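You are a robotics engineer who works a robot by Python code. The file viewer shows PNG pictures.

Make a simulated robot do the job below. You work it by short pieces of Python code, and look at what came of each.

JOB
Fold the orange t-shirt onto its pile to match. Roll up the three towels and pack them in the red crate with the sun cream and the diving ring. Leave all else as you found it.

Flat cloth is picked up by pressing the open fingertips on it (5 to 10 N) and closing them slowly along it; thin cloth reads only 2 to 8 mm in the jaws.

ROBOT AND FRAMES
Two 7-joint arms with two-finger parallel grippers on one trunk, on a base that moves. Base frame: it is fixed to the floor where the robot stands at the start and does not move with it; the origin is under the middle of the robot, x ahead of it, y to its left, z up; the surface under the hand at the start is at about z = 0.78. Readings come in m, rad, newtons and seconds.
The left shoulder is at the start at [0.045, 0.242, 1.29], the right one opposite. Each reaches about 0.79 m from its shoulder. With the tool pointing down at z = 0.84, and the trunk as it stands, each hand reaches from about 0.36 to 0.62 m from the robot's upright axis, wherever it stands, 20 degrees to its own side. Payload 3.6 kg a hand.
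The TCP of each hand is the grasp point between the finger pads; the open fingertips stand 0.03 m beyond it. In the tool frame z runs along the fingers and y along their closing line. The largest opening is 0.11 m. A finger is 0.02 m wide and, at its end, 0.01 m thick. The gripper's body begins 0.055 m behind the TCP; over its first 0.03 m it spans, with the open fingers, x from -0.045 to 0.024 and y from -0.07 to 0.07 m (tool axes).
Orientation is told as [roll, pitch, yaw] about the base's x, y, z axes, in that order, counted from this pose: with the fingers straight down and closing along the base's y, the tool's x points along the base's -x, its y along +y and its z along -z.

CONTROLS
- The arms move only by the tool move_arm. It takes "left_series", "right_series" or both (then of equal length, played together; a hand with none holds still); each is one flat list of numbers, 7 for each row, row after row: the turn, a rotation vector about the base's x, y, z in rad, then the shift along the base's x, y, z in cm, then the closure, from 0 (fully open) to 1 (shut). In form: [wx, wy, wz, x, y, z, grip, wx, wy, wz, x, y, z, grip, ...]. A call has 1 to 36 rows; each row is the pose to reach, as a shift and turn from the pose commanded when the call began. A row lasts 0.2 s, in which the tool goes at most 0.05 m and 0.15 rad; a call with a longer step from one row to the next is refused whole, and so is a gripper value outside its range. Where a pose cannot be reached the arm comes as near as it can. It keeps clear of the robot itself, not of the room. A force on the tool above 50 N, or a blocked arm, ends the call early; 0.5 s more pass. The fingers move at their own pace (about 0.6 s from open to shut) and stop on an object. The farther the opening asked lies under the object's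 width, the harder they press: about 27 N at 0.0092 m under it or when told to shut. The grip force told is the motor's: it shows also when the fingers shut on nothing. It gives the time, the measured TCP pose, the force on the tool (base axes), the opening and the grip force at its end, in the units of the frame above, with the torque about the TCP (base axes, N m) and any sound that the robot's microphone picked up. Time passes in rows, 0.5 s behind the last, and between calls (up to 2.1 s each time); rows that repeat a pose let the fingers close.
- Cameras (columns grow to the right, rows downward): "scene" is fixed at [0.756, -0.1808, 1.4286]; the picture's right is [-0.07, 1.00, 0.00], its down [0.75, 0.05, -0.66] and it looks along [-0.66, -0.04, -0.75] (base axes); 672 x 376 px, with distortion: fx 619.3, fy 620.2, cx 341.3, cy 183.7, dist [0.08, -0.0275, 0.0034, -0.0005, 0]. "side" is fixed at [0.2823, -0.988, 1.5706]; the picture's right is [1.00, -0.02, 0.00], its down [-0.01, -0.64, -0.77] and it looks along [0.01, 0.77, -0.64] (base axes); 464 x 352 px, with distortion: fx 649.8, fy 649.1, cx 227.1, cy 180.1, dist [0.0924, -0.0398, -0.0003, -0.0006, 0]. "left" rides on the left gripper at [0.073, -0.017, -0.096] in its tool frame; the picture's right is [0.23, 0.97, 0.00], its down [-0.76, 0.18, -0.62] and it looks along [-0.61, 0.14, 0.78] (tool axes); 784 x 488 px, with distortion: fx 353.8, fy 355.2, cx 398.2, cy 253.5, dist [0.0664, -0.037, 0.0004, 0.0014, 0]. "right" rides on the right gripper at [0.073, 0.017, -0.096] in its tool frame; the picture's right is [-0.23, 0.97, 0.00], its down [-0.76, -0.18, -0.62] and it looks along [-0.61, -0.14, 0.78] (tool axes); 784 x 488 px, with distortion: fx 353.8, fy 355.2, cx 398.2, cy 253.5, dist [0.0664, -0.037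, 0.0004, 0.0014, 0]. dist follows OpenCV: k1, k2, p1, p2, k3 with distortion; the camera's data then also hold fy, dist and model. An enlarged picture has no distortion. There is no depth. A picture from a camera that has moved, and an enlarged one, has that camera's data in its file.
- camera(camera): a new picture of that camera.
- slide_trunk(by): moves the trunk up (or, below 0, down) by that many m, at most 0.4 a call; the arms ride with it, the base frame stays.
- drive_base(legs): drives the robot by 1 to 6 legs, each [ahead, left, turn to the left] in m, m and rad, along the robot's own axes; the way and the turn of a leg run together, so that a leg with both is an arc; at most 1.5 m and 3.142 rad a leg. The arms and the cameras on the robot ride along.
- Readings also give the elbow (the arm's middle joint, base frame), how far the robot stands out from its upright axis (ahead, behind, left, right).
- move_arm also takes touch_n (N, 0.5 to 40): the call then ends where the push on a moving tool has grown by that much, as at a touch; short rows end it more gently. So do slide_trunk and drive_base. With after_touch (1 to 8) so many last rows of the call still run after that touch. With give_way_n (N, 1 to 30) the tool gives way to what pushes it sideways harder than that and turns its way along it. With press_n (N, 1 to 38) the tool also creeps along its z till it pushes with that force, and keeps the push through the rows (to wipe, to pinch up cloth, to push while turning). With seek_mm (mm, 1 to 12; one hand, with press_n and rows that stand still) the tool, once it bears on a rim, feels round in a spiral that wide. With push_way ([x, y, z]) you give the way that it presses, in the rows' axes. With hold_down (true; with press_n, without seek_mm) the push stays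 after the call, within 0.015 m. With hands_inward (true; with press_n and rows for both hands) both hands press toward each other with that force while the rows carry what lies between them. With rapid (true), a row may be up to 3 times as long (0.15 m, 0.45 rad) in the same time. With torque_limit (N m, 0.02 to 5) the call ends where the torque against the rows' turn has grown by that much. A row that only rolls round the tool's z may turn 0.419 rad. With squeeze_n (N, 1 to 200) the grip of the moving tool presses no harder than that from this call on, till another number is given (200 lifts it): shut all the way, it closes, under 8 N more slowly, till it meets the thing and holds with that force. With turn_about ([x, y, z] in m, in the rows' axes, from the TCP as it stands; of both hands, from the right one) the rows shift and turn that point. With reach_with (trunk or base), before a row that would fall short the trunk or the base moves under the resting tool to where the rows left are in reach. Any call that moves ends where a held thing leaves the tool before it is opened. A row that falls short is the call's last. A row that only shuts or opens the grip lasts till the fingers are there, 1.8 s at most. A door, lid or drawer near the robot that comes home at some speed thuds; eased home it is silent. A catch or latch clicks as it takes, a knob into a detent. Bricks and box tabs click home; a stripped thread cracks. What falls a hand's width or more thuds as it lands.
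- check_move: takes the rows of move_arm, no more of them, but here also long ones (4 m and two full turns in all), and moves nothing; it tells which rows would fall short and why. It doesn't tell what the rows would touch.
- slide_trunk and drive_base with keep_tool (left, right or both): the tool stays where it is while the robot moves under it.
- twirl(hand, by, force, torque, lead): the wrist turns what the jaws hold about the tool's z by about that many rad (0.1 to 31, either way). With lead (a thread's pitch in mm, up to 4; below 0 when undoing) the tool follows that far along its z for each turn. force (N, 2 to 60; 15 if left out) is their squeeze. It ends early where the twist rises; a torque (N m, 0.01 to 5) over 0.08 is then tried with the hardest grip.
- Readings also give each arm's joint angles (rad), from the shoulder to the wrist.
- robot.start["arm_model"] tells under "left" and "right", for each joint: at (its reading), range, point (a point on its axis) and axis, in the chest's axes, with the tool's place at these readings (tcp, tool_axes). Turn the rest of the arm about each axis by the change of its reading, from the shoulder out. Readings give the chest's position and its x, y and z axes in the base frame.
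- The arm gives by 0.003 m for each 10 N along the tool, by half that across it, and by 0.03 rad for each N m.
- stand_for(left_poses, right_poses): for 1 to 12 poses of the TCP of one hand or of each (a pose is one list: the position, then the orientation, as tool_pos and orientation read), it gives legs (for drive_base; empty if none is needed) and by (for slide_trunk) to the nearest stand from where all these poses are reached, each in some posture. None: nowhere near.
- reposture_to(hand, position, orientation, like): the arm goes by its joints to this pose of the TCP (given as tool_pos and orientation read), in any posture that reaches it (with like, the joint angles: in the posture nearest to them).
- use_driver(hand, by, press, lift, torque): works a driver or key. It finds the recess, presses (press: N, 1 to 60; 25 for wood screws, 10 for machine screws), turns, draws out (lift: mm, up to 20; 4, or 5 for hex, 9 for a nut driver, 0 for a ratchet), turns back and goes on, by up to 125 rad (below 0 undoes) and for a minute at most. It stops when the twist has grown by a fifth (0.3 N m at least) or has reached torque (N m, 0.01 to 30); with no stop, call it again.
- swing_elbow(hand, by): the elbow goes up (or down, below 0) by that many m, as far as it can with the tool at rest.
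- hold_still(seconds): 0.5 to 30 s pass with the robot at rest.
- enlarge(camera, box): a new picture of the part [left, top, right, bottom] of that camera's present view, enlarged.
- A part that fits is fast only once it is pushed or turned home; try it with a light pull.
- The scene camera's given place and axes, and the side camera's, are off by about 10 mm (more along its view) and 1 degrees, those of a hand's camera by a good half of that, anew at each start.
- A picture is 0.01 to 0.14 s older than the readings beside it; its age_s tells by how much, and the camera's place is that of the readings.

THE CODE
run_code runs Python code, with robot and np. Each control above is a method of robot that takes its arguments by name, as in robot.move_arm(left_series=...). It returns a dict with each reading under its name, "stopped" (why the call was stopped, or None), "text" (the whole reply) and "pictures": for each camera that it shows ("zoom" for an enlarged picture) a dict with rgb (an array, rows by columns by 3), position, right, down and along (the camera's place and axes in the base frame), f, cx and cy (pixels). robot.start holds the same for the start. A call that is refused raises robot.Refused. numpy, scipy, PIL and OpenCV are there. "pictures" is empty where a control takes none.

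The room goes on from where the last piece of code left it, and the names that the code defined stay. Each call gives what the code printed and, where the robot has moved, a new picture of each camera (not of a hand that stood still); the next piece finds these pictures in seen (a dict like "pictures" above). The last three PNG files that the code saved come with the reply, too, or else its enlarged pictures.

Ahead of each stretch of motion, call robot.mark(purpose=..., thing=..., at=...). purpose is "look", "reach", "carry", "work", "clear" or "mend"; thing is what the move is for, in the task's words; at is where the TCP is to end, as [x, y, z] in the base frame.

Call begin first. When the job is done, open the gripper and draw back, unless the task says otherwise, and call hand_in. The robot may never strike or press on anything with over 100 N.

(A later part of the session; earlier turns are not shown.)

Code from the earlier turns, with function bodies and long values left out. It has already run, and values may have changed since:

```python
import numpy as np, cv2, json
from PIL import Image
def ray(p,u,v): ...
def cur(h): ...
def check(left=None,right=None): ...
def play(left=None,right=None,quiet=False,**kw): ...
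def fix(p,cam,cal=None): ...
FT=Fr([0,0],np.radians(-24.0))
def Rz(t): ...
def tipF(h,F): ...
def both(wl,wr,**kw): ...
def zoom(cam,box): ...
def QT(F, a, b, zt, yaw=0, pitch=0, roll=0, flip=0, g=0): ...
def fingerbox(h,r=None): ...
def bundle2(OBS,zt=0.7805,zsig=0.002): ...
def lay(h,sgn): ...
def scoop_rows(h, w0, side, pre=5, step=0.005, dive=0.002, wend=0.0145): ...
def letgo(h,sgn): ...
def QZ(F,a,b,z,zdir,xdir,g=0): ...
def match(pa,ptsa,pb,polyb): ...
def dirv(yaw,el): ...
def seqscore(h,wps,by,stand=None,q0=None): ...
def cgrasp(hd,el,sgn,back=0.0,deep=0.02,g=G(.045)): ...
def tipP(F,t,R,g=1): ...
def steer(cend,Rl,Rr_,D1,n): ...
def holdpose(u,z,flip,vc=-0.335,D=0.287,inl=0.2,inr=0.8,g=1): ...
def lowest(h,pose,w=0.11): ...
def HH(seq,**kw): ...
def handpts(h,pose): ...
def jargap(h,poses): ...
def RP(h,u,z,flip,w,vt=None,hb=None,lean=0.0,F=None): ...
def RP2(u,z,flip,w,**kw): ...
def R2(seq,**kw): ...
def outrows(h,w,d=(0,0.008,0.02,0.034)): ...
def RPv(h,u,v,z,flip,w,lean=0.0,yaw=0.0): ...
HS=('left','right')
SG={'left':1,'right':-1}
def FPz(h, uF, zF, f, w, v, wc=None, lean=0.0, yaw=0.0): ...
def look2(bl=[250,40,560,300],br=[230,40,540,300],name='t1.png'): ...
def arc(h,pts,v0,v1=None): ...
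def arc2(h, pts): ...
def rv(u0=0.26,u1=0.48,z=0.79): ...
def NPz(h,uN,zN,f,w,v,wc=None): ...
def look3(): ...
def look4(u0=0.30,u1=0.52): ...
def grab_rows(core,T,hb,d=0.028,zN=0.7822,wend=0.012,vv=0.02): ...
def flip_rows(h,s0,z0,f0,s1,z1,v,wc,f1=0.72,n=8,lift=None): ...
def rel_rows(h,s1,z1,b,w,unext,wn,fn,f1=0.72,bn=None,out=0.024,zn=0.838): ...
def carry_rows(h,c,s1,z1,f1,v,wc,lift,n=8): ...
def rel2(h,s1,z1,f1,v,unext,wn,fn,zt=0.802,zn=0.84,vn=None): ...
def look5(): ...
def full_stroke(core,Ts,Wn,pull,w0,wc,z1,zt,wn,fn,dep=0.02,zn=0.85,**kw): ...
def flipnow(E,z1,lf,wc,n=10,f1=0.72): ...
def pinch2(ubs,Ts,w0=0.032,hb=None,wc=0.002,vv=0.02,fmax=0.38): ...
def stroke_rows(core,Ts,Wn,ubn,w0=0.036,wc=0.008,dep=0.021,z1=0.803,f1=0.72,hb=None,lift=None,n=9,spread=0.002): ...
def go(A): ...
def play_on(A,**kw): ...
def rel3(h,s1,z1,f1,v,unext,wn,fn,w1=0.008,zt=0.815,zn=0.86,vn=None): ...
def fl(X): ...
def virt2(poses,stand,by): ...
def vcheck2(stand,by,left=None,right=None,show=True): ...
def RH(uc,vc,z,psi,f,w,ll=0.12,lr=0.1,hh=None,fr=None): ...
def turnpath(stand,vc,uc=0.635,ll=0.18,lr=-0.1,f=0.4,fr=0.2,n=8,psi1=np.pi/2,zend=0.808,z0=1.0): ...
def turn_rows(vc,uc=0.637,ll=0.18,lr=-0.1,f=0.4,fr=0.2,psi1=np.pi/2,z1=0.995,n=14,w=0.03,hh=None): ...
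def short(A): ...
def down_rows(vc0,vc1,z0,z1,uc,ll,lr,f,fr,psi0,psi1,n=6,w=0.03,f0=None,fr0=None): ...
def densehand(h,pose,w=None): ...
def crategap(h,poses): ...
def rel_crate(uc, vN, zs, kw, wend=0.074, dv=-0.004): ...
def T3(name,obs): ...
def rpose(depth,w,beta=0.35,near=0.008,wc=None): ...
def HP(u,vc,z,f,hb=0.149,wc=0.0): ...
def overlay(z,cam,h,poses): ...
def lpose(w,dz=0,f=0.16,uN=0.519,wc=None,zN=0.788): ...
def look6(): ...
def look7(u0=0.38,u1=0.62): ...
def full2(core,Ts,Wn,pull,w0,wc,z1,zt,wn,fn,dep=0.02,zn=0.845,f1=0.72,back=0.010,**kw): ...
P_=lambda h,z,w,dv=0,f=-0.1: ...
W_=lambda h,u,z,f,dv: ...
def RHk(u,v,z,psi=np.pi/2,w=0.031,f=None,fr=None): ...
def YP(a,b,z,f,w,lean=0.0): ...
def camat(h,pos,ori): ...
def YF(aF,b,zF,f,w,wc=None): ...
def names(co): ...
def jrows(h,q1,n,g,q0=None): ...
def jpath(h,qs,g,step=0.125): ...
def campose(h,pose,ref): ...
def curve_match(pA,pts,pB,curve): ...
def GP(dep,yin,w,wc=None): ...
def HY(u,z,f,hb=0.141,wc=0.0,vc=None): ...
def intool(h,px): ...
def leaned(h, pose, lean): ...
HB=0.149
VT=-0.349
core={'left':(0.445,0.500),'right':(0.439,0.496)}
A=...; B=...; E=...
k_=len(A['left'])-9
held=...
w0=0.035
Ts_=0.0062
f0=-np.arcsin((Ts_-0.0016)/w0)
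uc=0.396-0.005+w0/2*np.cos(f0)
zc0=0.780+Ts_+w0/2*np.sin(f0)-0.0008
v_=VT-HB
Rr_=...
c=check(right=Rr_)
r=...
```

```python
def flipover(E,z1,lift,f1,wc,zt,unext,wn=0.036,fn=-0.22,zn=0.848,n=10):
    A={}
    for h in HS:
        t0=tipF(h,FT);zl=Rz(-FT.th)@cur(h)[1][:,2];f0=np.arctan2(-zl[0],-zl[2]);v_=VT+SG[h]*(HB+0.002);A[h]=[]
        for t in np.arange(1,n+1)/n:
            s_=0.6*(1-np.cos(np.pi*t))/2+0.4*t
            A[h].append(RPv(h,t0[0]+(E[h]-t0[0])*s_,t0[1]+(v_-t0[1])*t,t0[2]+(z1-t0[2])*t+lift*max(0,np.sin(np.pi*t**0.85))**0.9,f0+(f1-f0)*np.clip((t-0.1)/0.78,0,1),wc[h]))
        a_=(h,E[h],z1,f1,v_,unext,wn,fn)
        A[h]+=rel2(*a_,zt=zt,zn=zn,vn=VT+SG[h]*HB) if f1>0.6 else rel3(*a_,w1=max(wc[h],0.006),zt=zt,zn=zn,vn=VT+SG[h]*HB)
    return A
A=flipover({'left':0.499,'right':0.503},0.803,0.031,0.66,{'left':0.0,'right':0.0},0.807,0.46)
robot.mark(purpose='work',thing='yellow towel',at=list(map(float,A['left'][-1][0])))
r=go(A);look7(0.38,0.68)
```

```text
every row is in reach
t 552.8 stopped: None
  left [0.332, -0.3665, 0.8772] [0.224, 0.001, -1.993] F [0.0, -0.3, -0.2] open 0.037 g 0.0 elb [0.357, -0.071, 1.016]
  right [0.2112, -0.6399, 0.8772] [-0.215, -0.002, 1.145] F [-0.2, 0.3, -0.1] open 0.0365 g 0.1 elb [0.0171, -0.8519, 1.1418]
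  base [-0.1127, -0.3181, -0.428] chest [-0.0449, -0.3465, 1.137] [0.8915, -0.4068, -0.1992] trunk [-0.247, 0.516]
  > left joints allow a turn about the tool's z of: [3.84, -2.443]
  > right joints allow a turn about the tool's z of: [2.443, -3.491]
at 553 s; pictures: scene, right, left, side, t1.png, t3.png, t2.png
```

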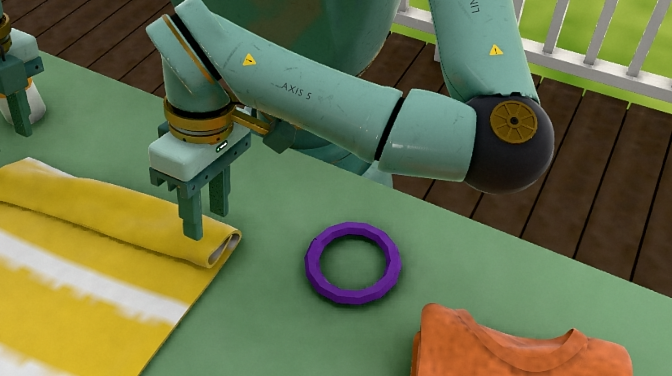

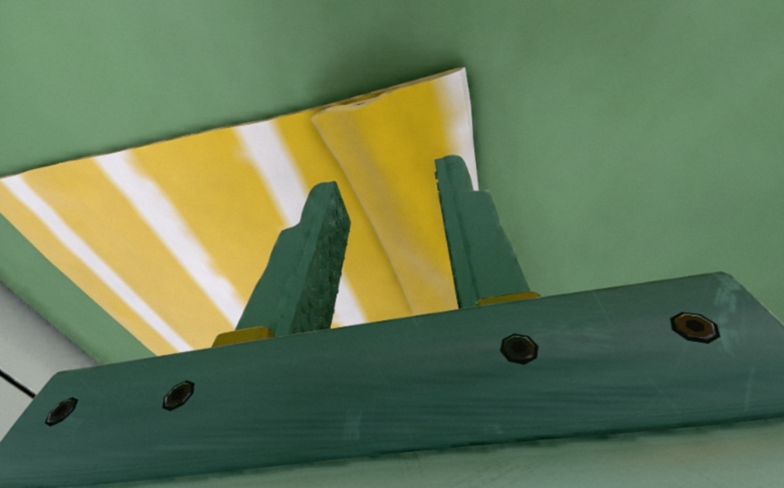

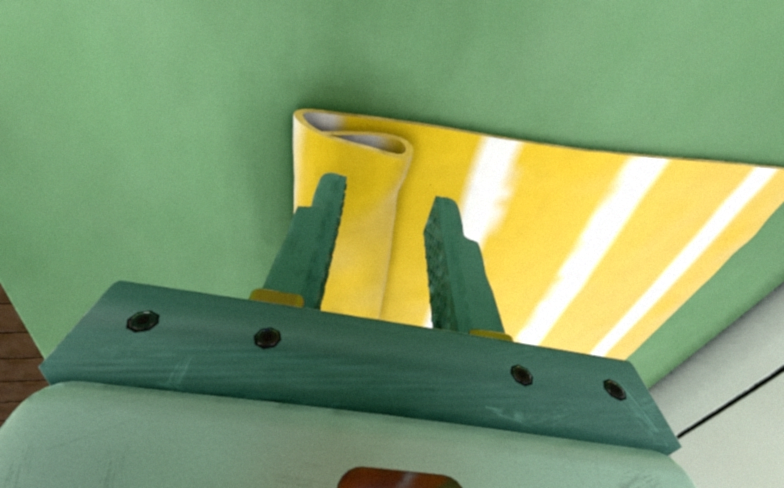

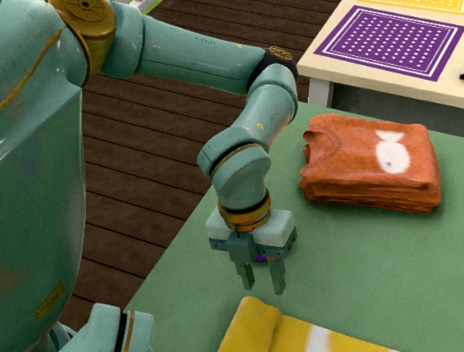

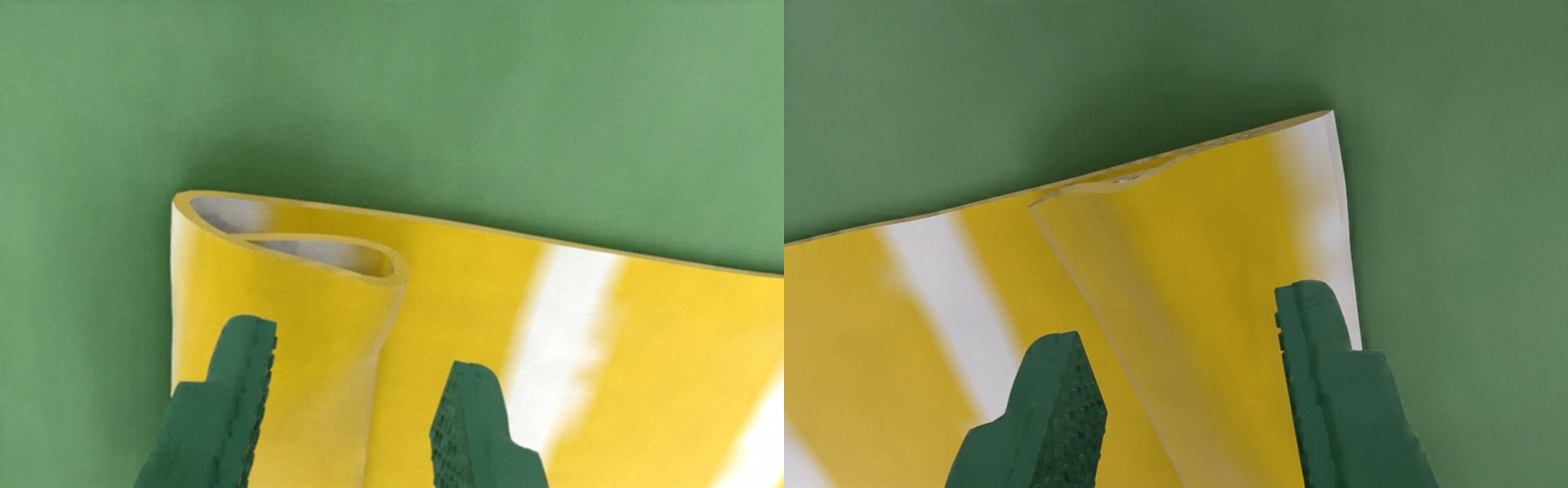

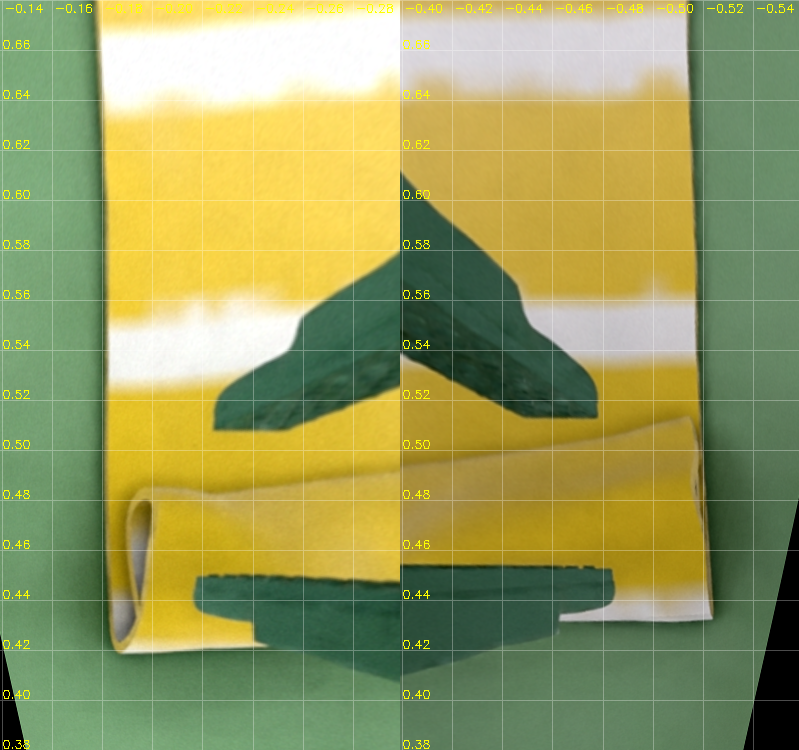

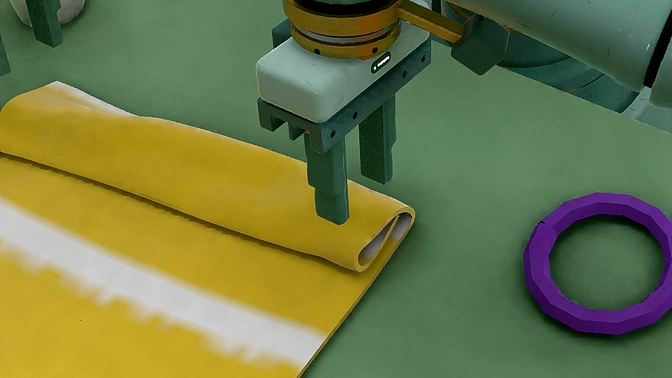

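```python
core={'left':(0.419,0.485),'right':(0.432,0.510)};pull={'left':0.026,'right':0.037};TS={'left':0.0075,'right':0.0058};w0=0.032;C={};Wd={}
for h in HS:
    f0=-np.arcsin((TS[h]-0.0018)/w0);uc=core[h][0]-0.005+w0/2*np.cos(f0);zc0=0.780+TS[h]+w0/2*np.sin(f0)-(0.0006 if h=='right' else 0);C[h]=(uc,zc0,f0)
    Wd[h]=[RPv(h,uc-0.004,VT+SG[h]*HB,zc0+0.032,f0,w0),RPv(h,uc,VT+SG[h]*HB,zc0,f0,w0)]
A=both(Wd['left'],Wd['right'],v=0.018,w=0.13)
for h in HS:
    uc,zc0,f0=C[h];v_=VT+SG[h]*HB
    A[h]+=[RPv(h,uc,v_,zc0+dz_,f0,w_) for dz_,w_ in[(0,0.026),(0,0.02),(0.0003,0.014),(0.0008,0.007),(0.0015,0.0),(0.002,0.0)]]
    A[h]+=[RPv(h,uc-pull[h]*t,v_+SG[h]*0.001,zc0+dz_,-0.12,0.0) for t,dz_ in[(0.12,0.008),(0.55,0.012),(1,0.013)]]
robot.mark(purpose='mend',thing='yellow towel',at=list(map(float,A['left'][-1][0])))
print(jargap('right',A['right']));r=go(A);look6();rv(0.36,0.62,z=0.79)
```

```text
0.044
every row is in reach
t 561.9 stopped: None
  left [0.2856, -0.3447, 0.827] [0.121, 0.0, -1.986] F [0.0, -1.3, 0.3] open 0.0064 g 14.1 elb [0.34, -0.0571, 0.9861]
  right [0.1642, -0.6192, 0.8259] [-0.126, 0.003, 1.157] F [0.1, 0.1, -0.1] open 0.0 g 11.9 elb [0.017, -0.8511, 1.109]
  base [-0.1127, -0.318, -0.428] chest [-0.0447, -0.3466, 1.1368] [0.8915, -0.4068, -0.1995] trunk [-0.247, 0.516]
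  > left joints allow a turn about the tool's z of: [3.665, -2.269]
  > right joints allow a turn about the tool's z of: [2.443, -3.491]
at 562 s; pictures: scene, right, left, side, t1.png, t2.png, t3.png
```

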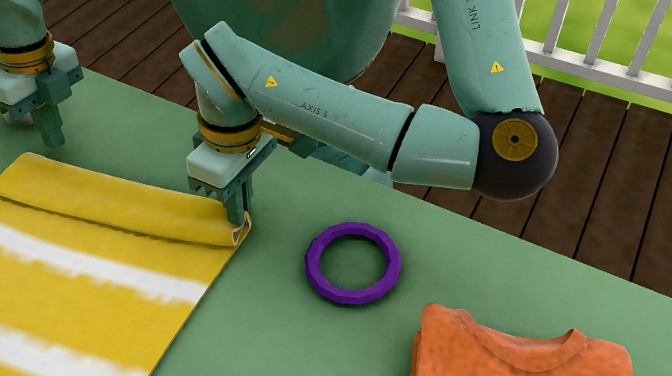

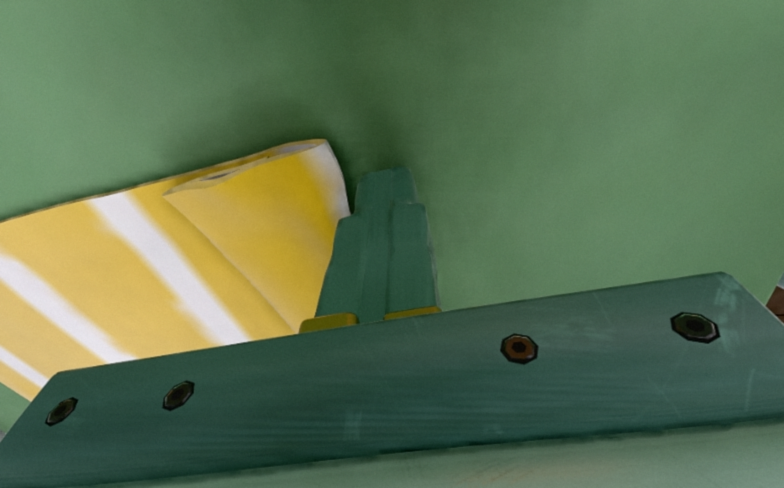

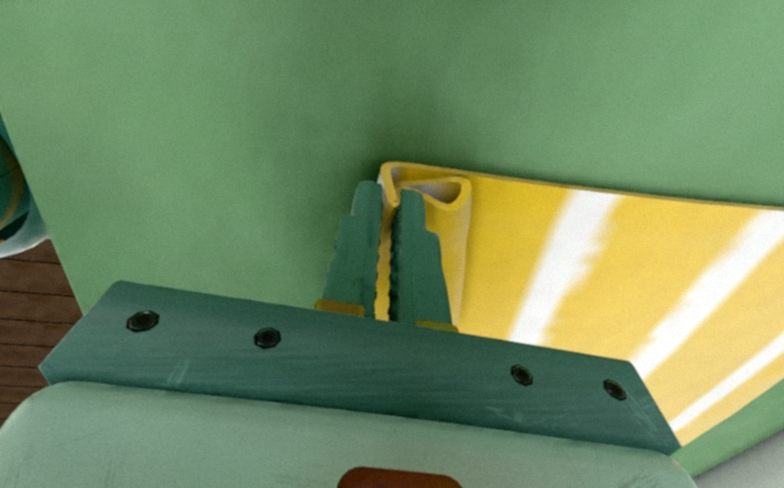

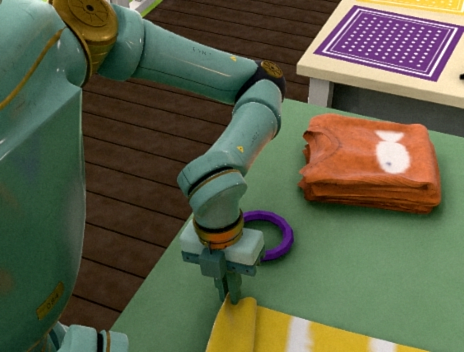

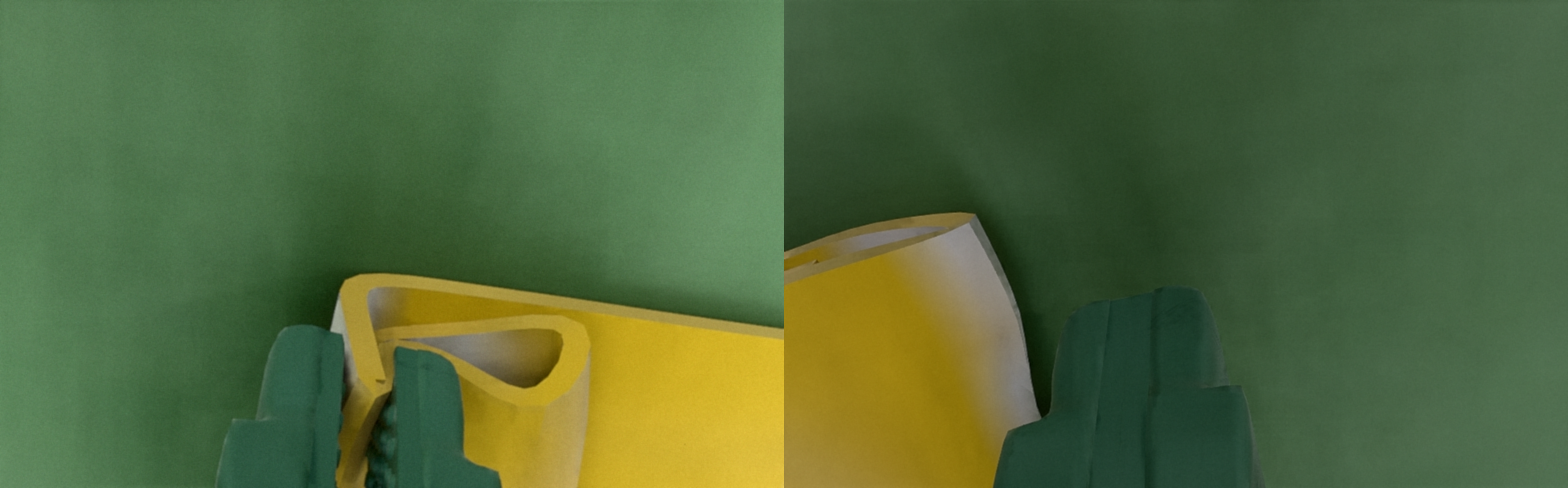

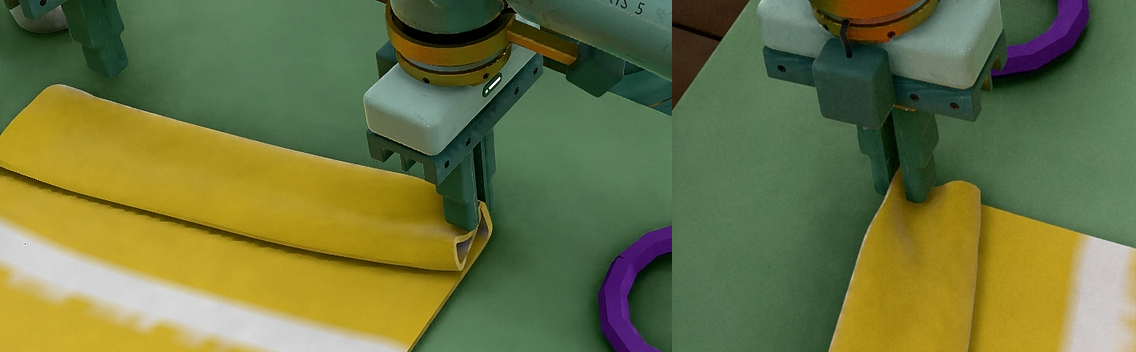

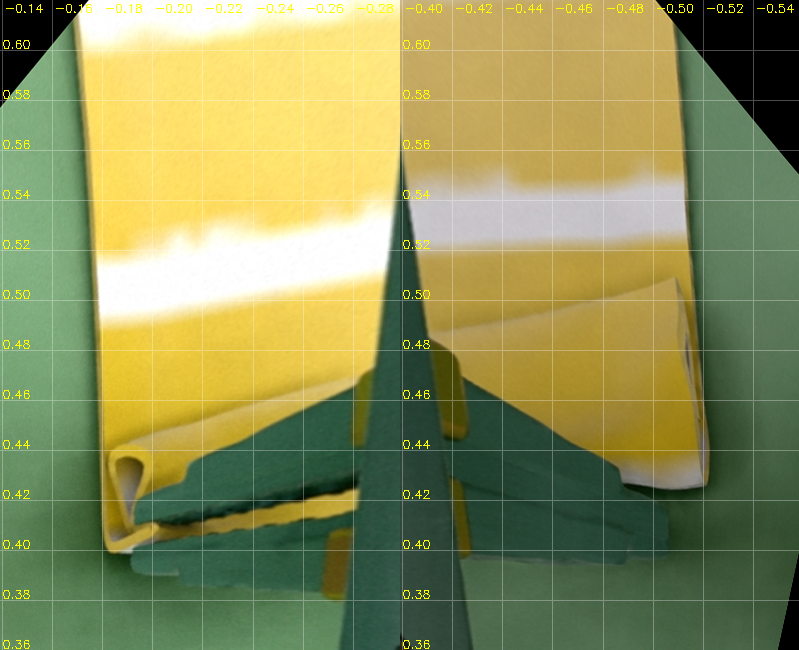

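```python
w0=0.046;f0=-0.10;uc=0.4425;zc0=0.7832;v_=VT-HB+0.001
Rr_=[RPv('right',0.408,v_,0.812,-0.12,0.012),RPv('right',0.425,v_,0.822,f0,0.034),RPv('right',uc-0.002,v_,0.814,f0,w0),RPv('right',uc-0.001,v_,0.797,f0,w0),RPv('right',uc,v_,zc0,f0,w0)]
robot.mark(purpose='mend',thing='yellow towel',at=list(map(float,Rr_[-1][0])))
r=play(right=Rr_)
a=zoom('right',[230,60,520,240]);Image.fromarray(a['rgb']).save('t1.png')
```

```text
t 563.6 stopped: None
  left [0.2853, -0.3447, 0.8273] [0.121, 0.0, -1.986] F [0.1, -1.3, 0.1] open 0.0064 g 14.0 elb [0.34, -0.0571, 0.9861]
  right [0.1996, -0.6326, 0.8152] [-0.101, -0.002, 1.15] F [-1.8, 0.1, 5.4] open 0.0464 g 0.0 elb [0.0249, -0.8459, 1.1031]
  base [-0.1128, -0.3181, -0.428] chest [-0.0455, -0.3461, 1.1372] [0.8916, -0.407, -0.1987] trunk [-0.247, 0.516]
  > right joints allow a turn about the tool's z of: [2.618, -3.316]
at 564 s; pictures: scene, right, side, t1.png
```

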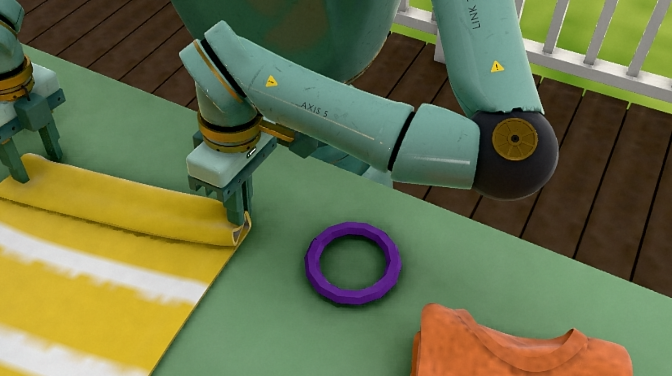

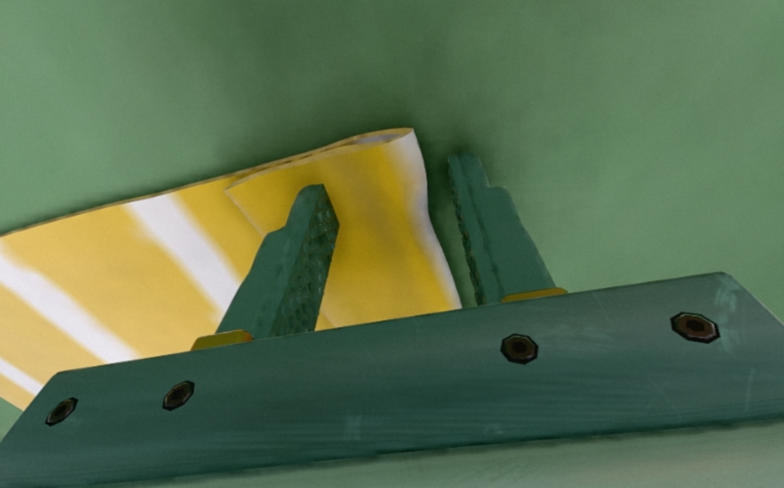

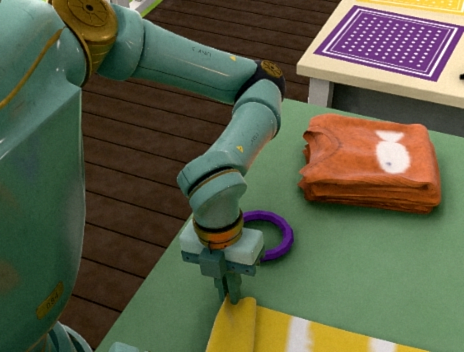

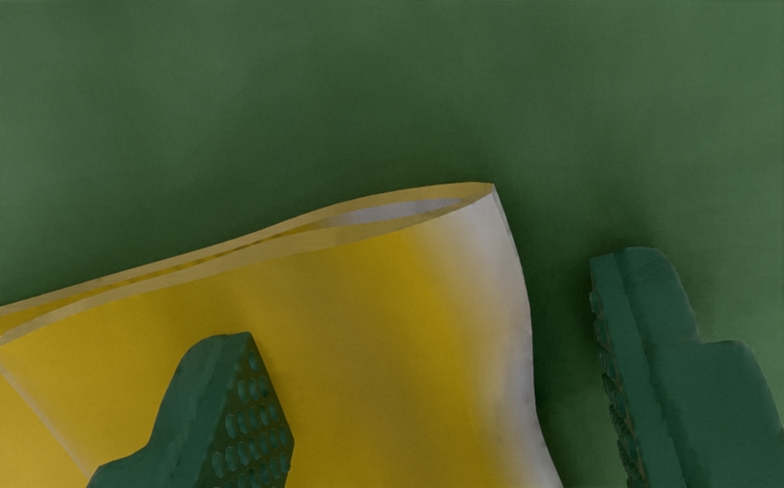

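```python
Rr_=[RPv('right',u_,v_,zc0+dz_,f0,w_) for u_,dz_,w_ in[(0.4405,0.0003,0.039),(0.439,0.0007,0.032),(0.4375,0.0012,0.025),(0.4365,0.0017,0.018),(0.4355,0.0022,0.011),(0.435,0.003,0.0),(0.435,0.003,0.0)]]
Rr_+=[RPv('right',u_,VT-HB,z_,-0.12,0.0) for u_,z_ in[(0.432,0.792),(0.419,0.796),(0.405,0.797)]]
robot.mark(purpose='mend',thing='yellow towel',at=list(map(float,Rr_[-1][0])))
r=play(right=Rr_);look6();rv(0.36,0.62,z=0.79)
```

```text
t 566.2 stopped: None
  left [0.2849, -0.3448, 0.8273] [0.119, 0.0, -1.986] F [-0.2, -0.7, 0.4] open 0.0064 g 13.7 elb [0.3401, -0.058, 0.986]
  right [0.1641, -0.6182, 0.8251] [-0.119, 0.0, 1.15] F [0.2, 0.4, -0.3] open 0.0061 g 11.7 elb [0.0172, -0.8509, 1.1068]
  base [-0.1128, -0.3181, -0.428] chest [-0.0449, -0.3465, 1.1368] [0.8915, -0.4068, -0.1994] trunk [-0.247, 0.516]
  > right joints allow a turn about the tool's z of: [2.443, -3.491]
at 566 s; pictures: scene, right, side, t1.png, t2.png, t3.png
```

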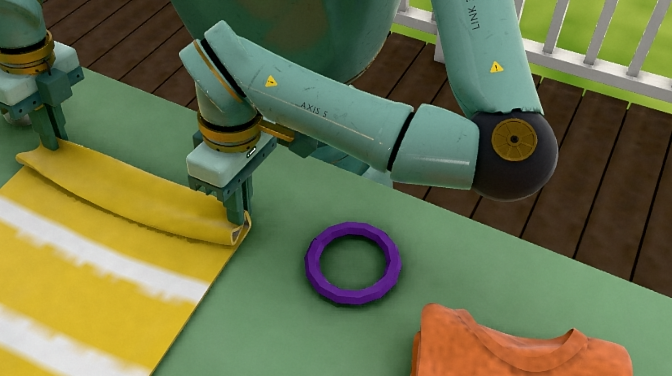

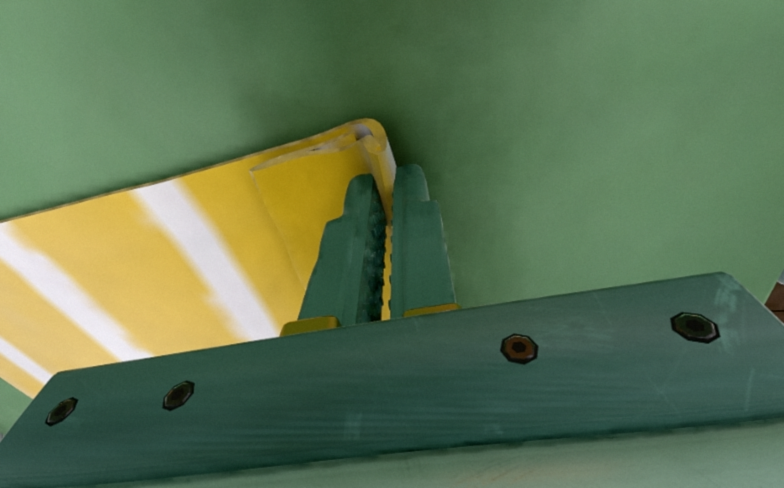

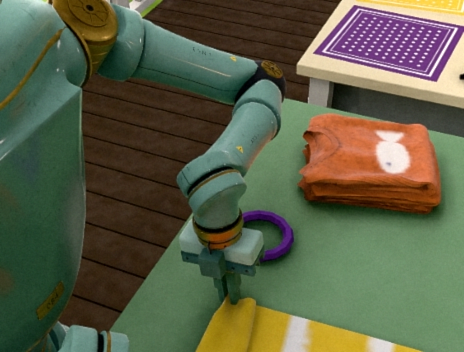

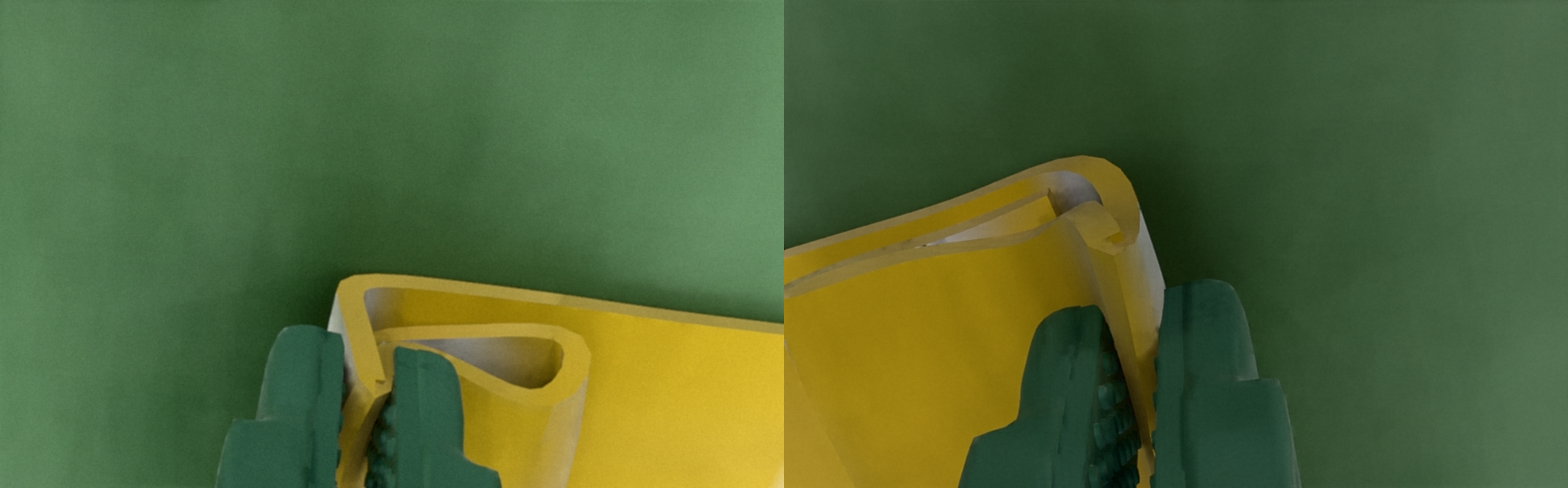

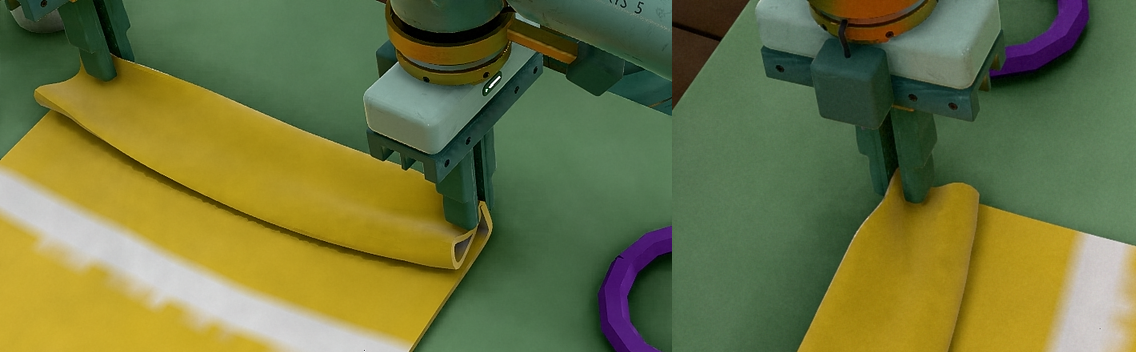

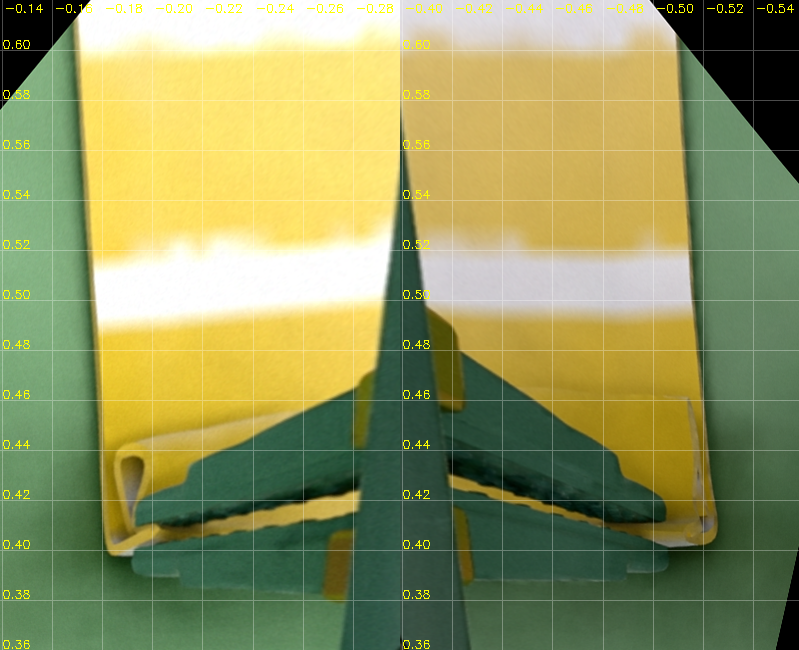

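```python
KEY=[(0.404,0.810,0.02),(0.407,0.823,0.16),(0.413,0.832,0.30),(0.424,0.837,0.44),(0.439,0.837,0.58),(0.457,0.833,0.70)]
A={h:[RPv(h,u_,VT+SG[h]*(HB+0.002)+0.0005*i_,z_,f_,0.0) for i_,(u_,z_,f_) in enumerate(KEY)] for h in HS}
robot.mark(purpose='work',thing='yellow towel',at=list(map(float,RPv('left',0.52,VT+HB,0.804,0.62,0)[0])))
r=go(A);look6()
```

```text
every row is in reach
t 567.9 stopped: None
  left [0.3559, -0.3723, 0.8554] [-0.707, 0.002, -1.988] F [0.0, -2.0, 0.8] open 0.0061 g 13.1 elb [0.374, -0.152, 1.0439]
  right [0.234, -0.6479, 0.8551] [0.709, -0.005, 1.157] F [-1.7, 0.5, -1.0] open 0.0046 g 26.9 elb [0.0968, -0.792, 1.1118]
  base [-0.1127, -0.3181, -0.428] chest [-0.0447, -0.3466, 1.1368] [0.8914, -0.4068, -0.1996] trunk [-0.247, 0.516]
  > left joints allow a turn about the tool's z of: [3.491, -3.142]
  > right joints allow a turn about the tool's z of: [3.142, -3.491]
at 568 s; pictures: scene, right, left, side, t1.png, t2.png
```

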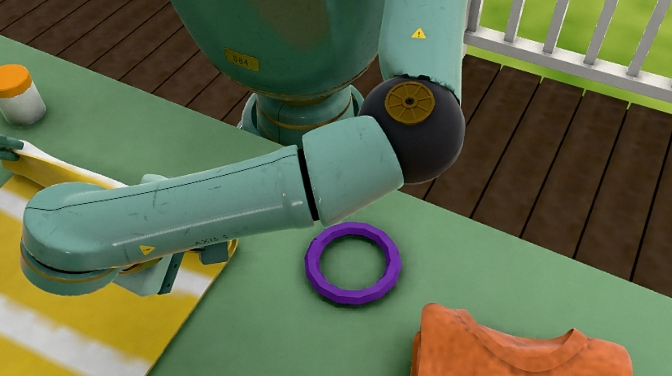

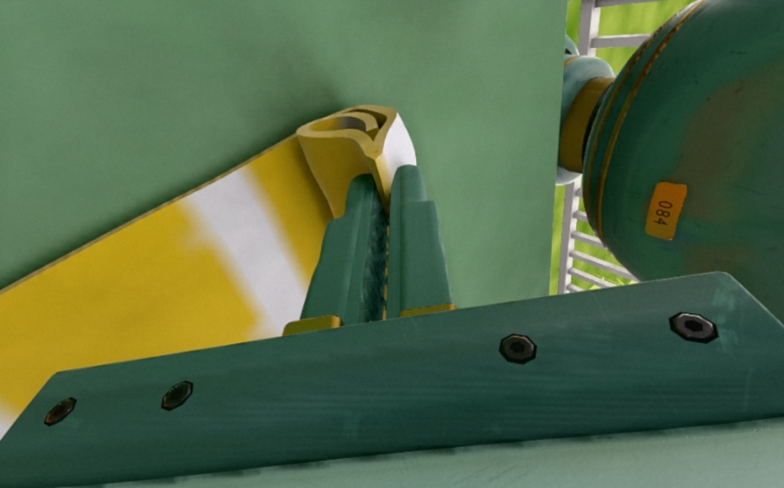

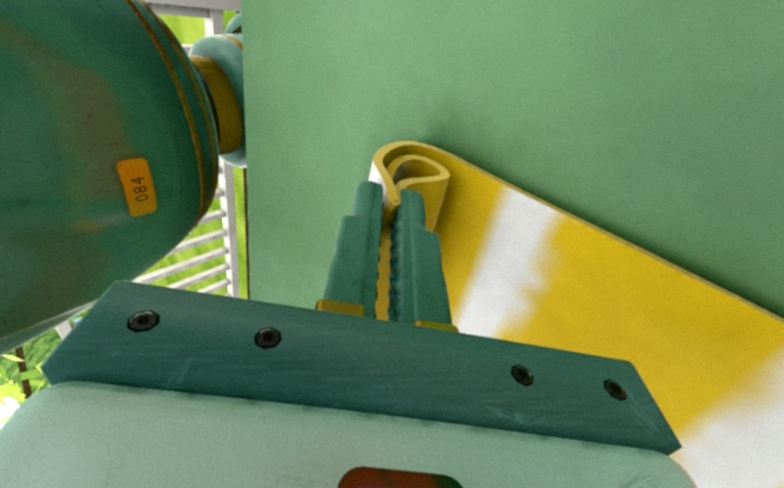

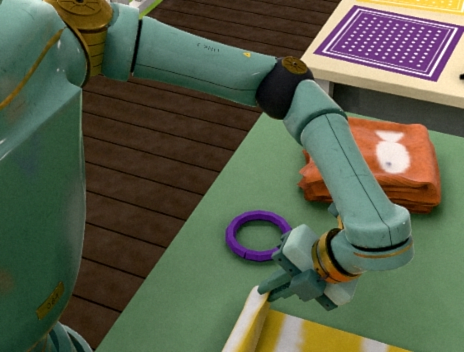

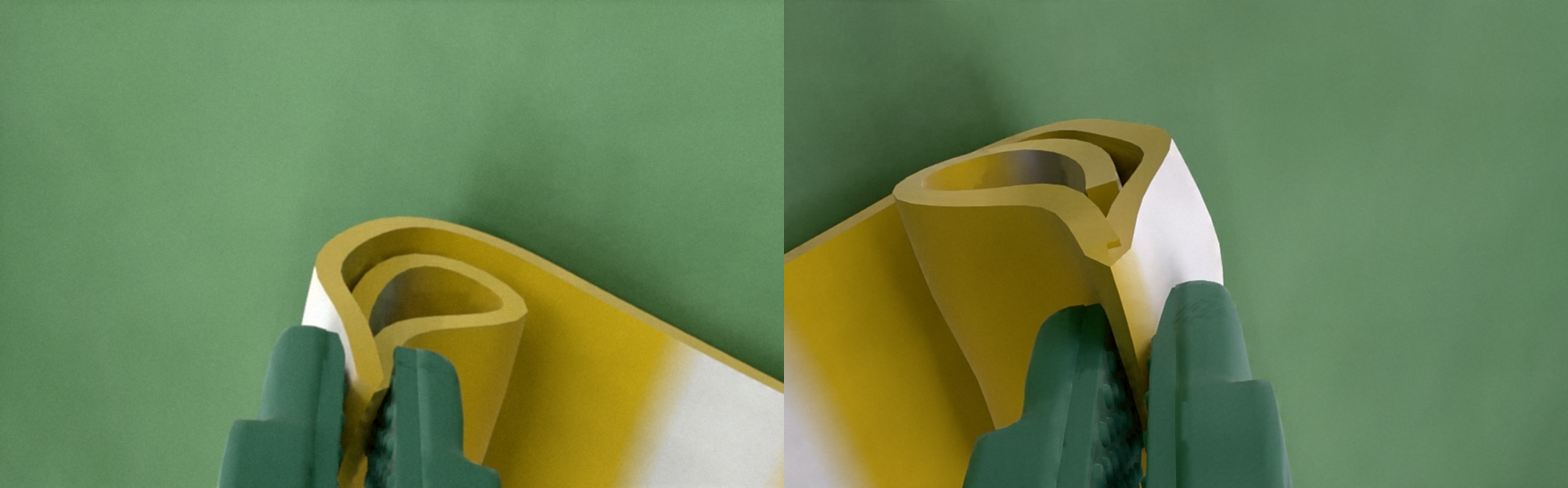

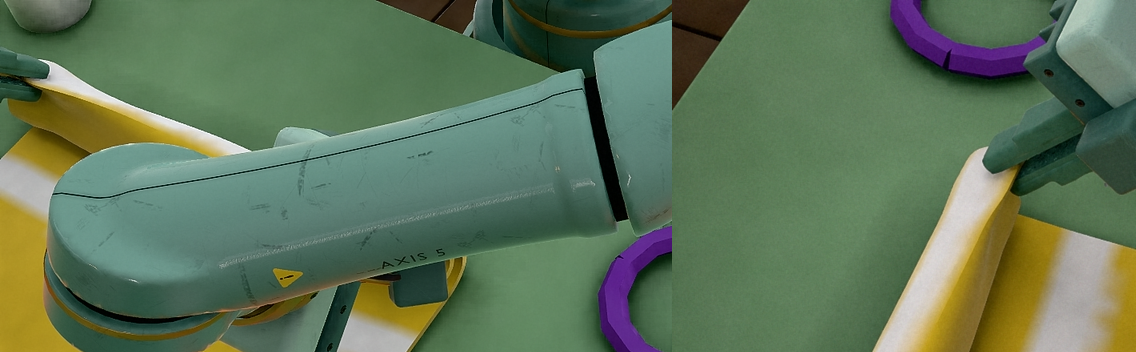

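```python
zl_=fix(zoom('left',[280,60,520,240]),'left');zr_=fix(zoom('right',[280,60,520,240]),'right')
def onv(p_,px,v_):
    c_c,r_r=ray(p_,*px);cf_=Rz(-FT.th)@c_c;rf_=Rz(-FT.th)@r_r;o_=FT.l(c_c);t=(v_-o_[1])/rf_[1];return fl(c_c+r_r*t)
print('left front',onv(zl_,(525,315),-0.183),'back',onv(zl_,(350,228),-0.18),'apex',onv(zl_,(385,390),-0.181))
print('right front',onv(zr_,(113,195),-0.515),'back',onv(zr_,(330,122),-0.522),'apex',onv(zr_,(328,262),-0.518))
print(tipF('left',FT),tipF('right',FT))
```

```text
left front [ 0.466 -0.183  0.804] back [ 0.434 -0.18   0.815] apex [ 0.471 -0.181  0.848]
right front [ 0.462 -0.515  0.776] back [ 0.44  -0.522  0.812] apex [ 0.466 -0.518  0.844]
[ 0.45707216 -0.19534243  0.83259063] [ 0.45776173 -0.49669515  0.83232988]
at 568 s; pictures: 1112_zoom.png, 1113_zoom.png
```

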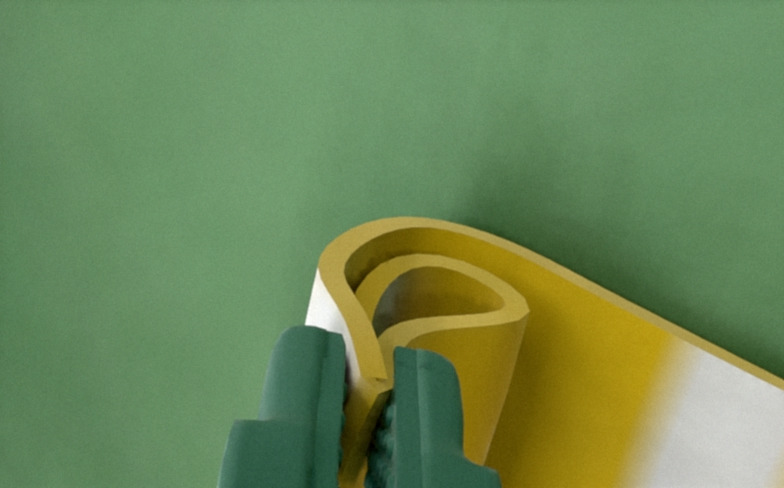

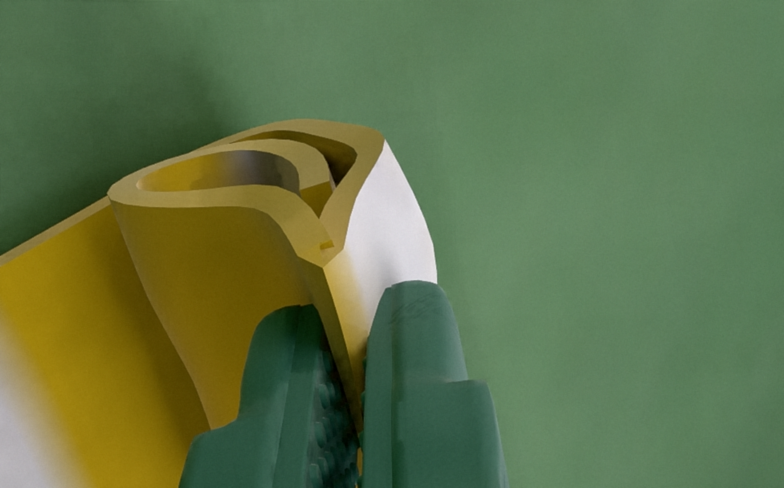

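```python
VT=-0.345
KEY=[(0.467,0.822,0.72),(0.479,0.813,0.72),(0.493,0.808,0.71),(0.506,0.805,0.68),(0.516,0.803,0.65),(0.523,0.803,0.62)]
A={}
for h in HS:
    v_=VT+SG[h]*(HB+0.002)
    A[h]=[RPv(h,u_,v_,z_,f_,0.0) for u_,z_,f_ in KEY]+rel2(h,0.523,0.803,0.62,v_,0.476,0.038,-0.22,zt=0.807,zn=0.85,vn=VT+SG[h]*HB)
robot.mark(purpose='work',thing='yellow towel',at=list(map(float,A['left'][-1][0])))
r=go(A);look7(0.38,0.68)
```

```text
every row is in reach
t 571.7 stopped: None
  left [0.3494, -0.3702, 0.8794] [0.229, -0.004, -1.991] F [-0.3, -0.7, -1.0] open 0.0376 g 0.1 elb [0.3589, -0.0699, 1.0181]
  right [0.2275, -0.6423, 0.88] [-0.227, -0.005, 1.145] F [-0.4, 0.4, -0.4] open 0.0376 g 0.1 elb [0.0178, -0.8519, 1.1249]
  base [-0.1127, -0.3181, -0.428] chest [-0.0443, -0.3467, 1.1365] [0.8913, -0.4067, -0.2004] trunk [-0.247, 0.516]
  > left joints allow a turn about the tool's z of: [3.84, -2.443]
  > right joints allow a turn about the tool's z of: [2.618, -3.316]
at 572 s; pictures: scene, right, left, side, t1.png, t3.png, t2.png
```

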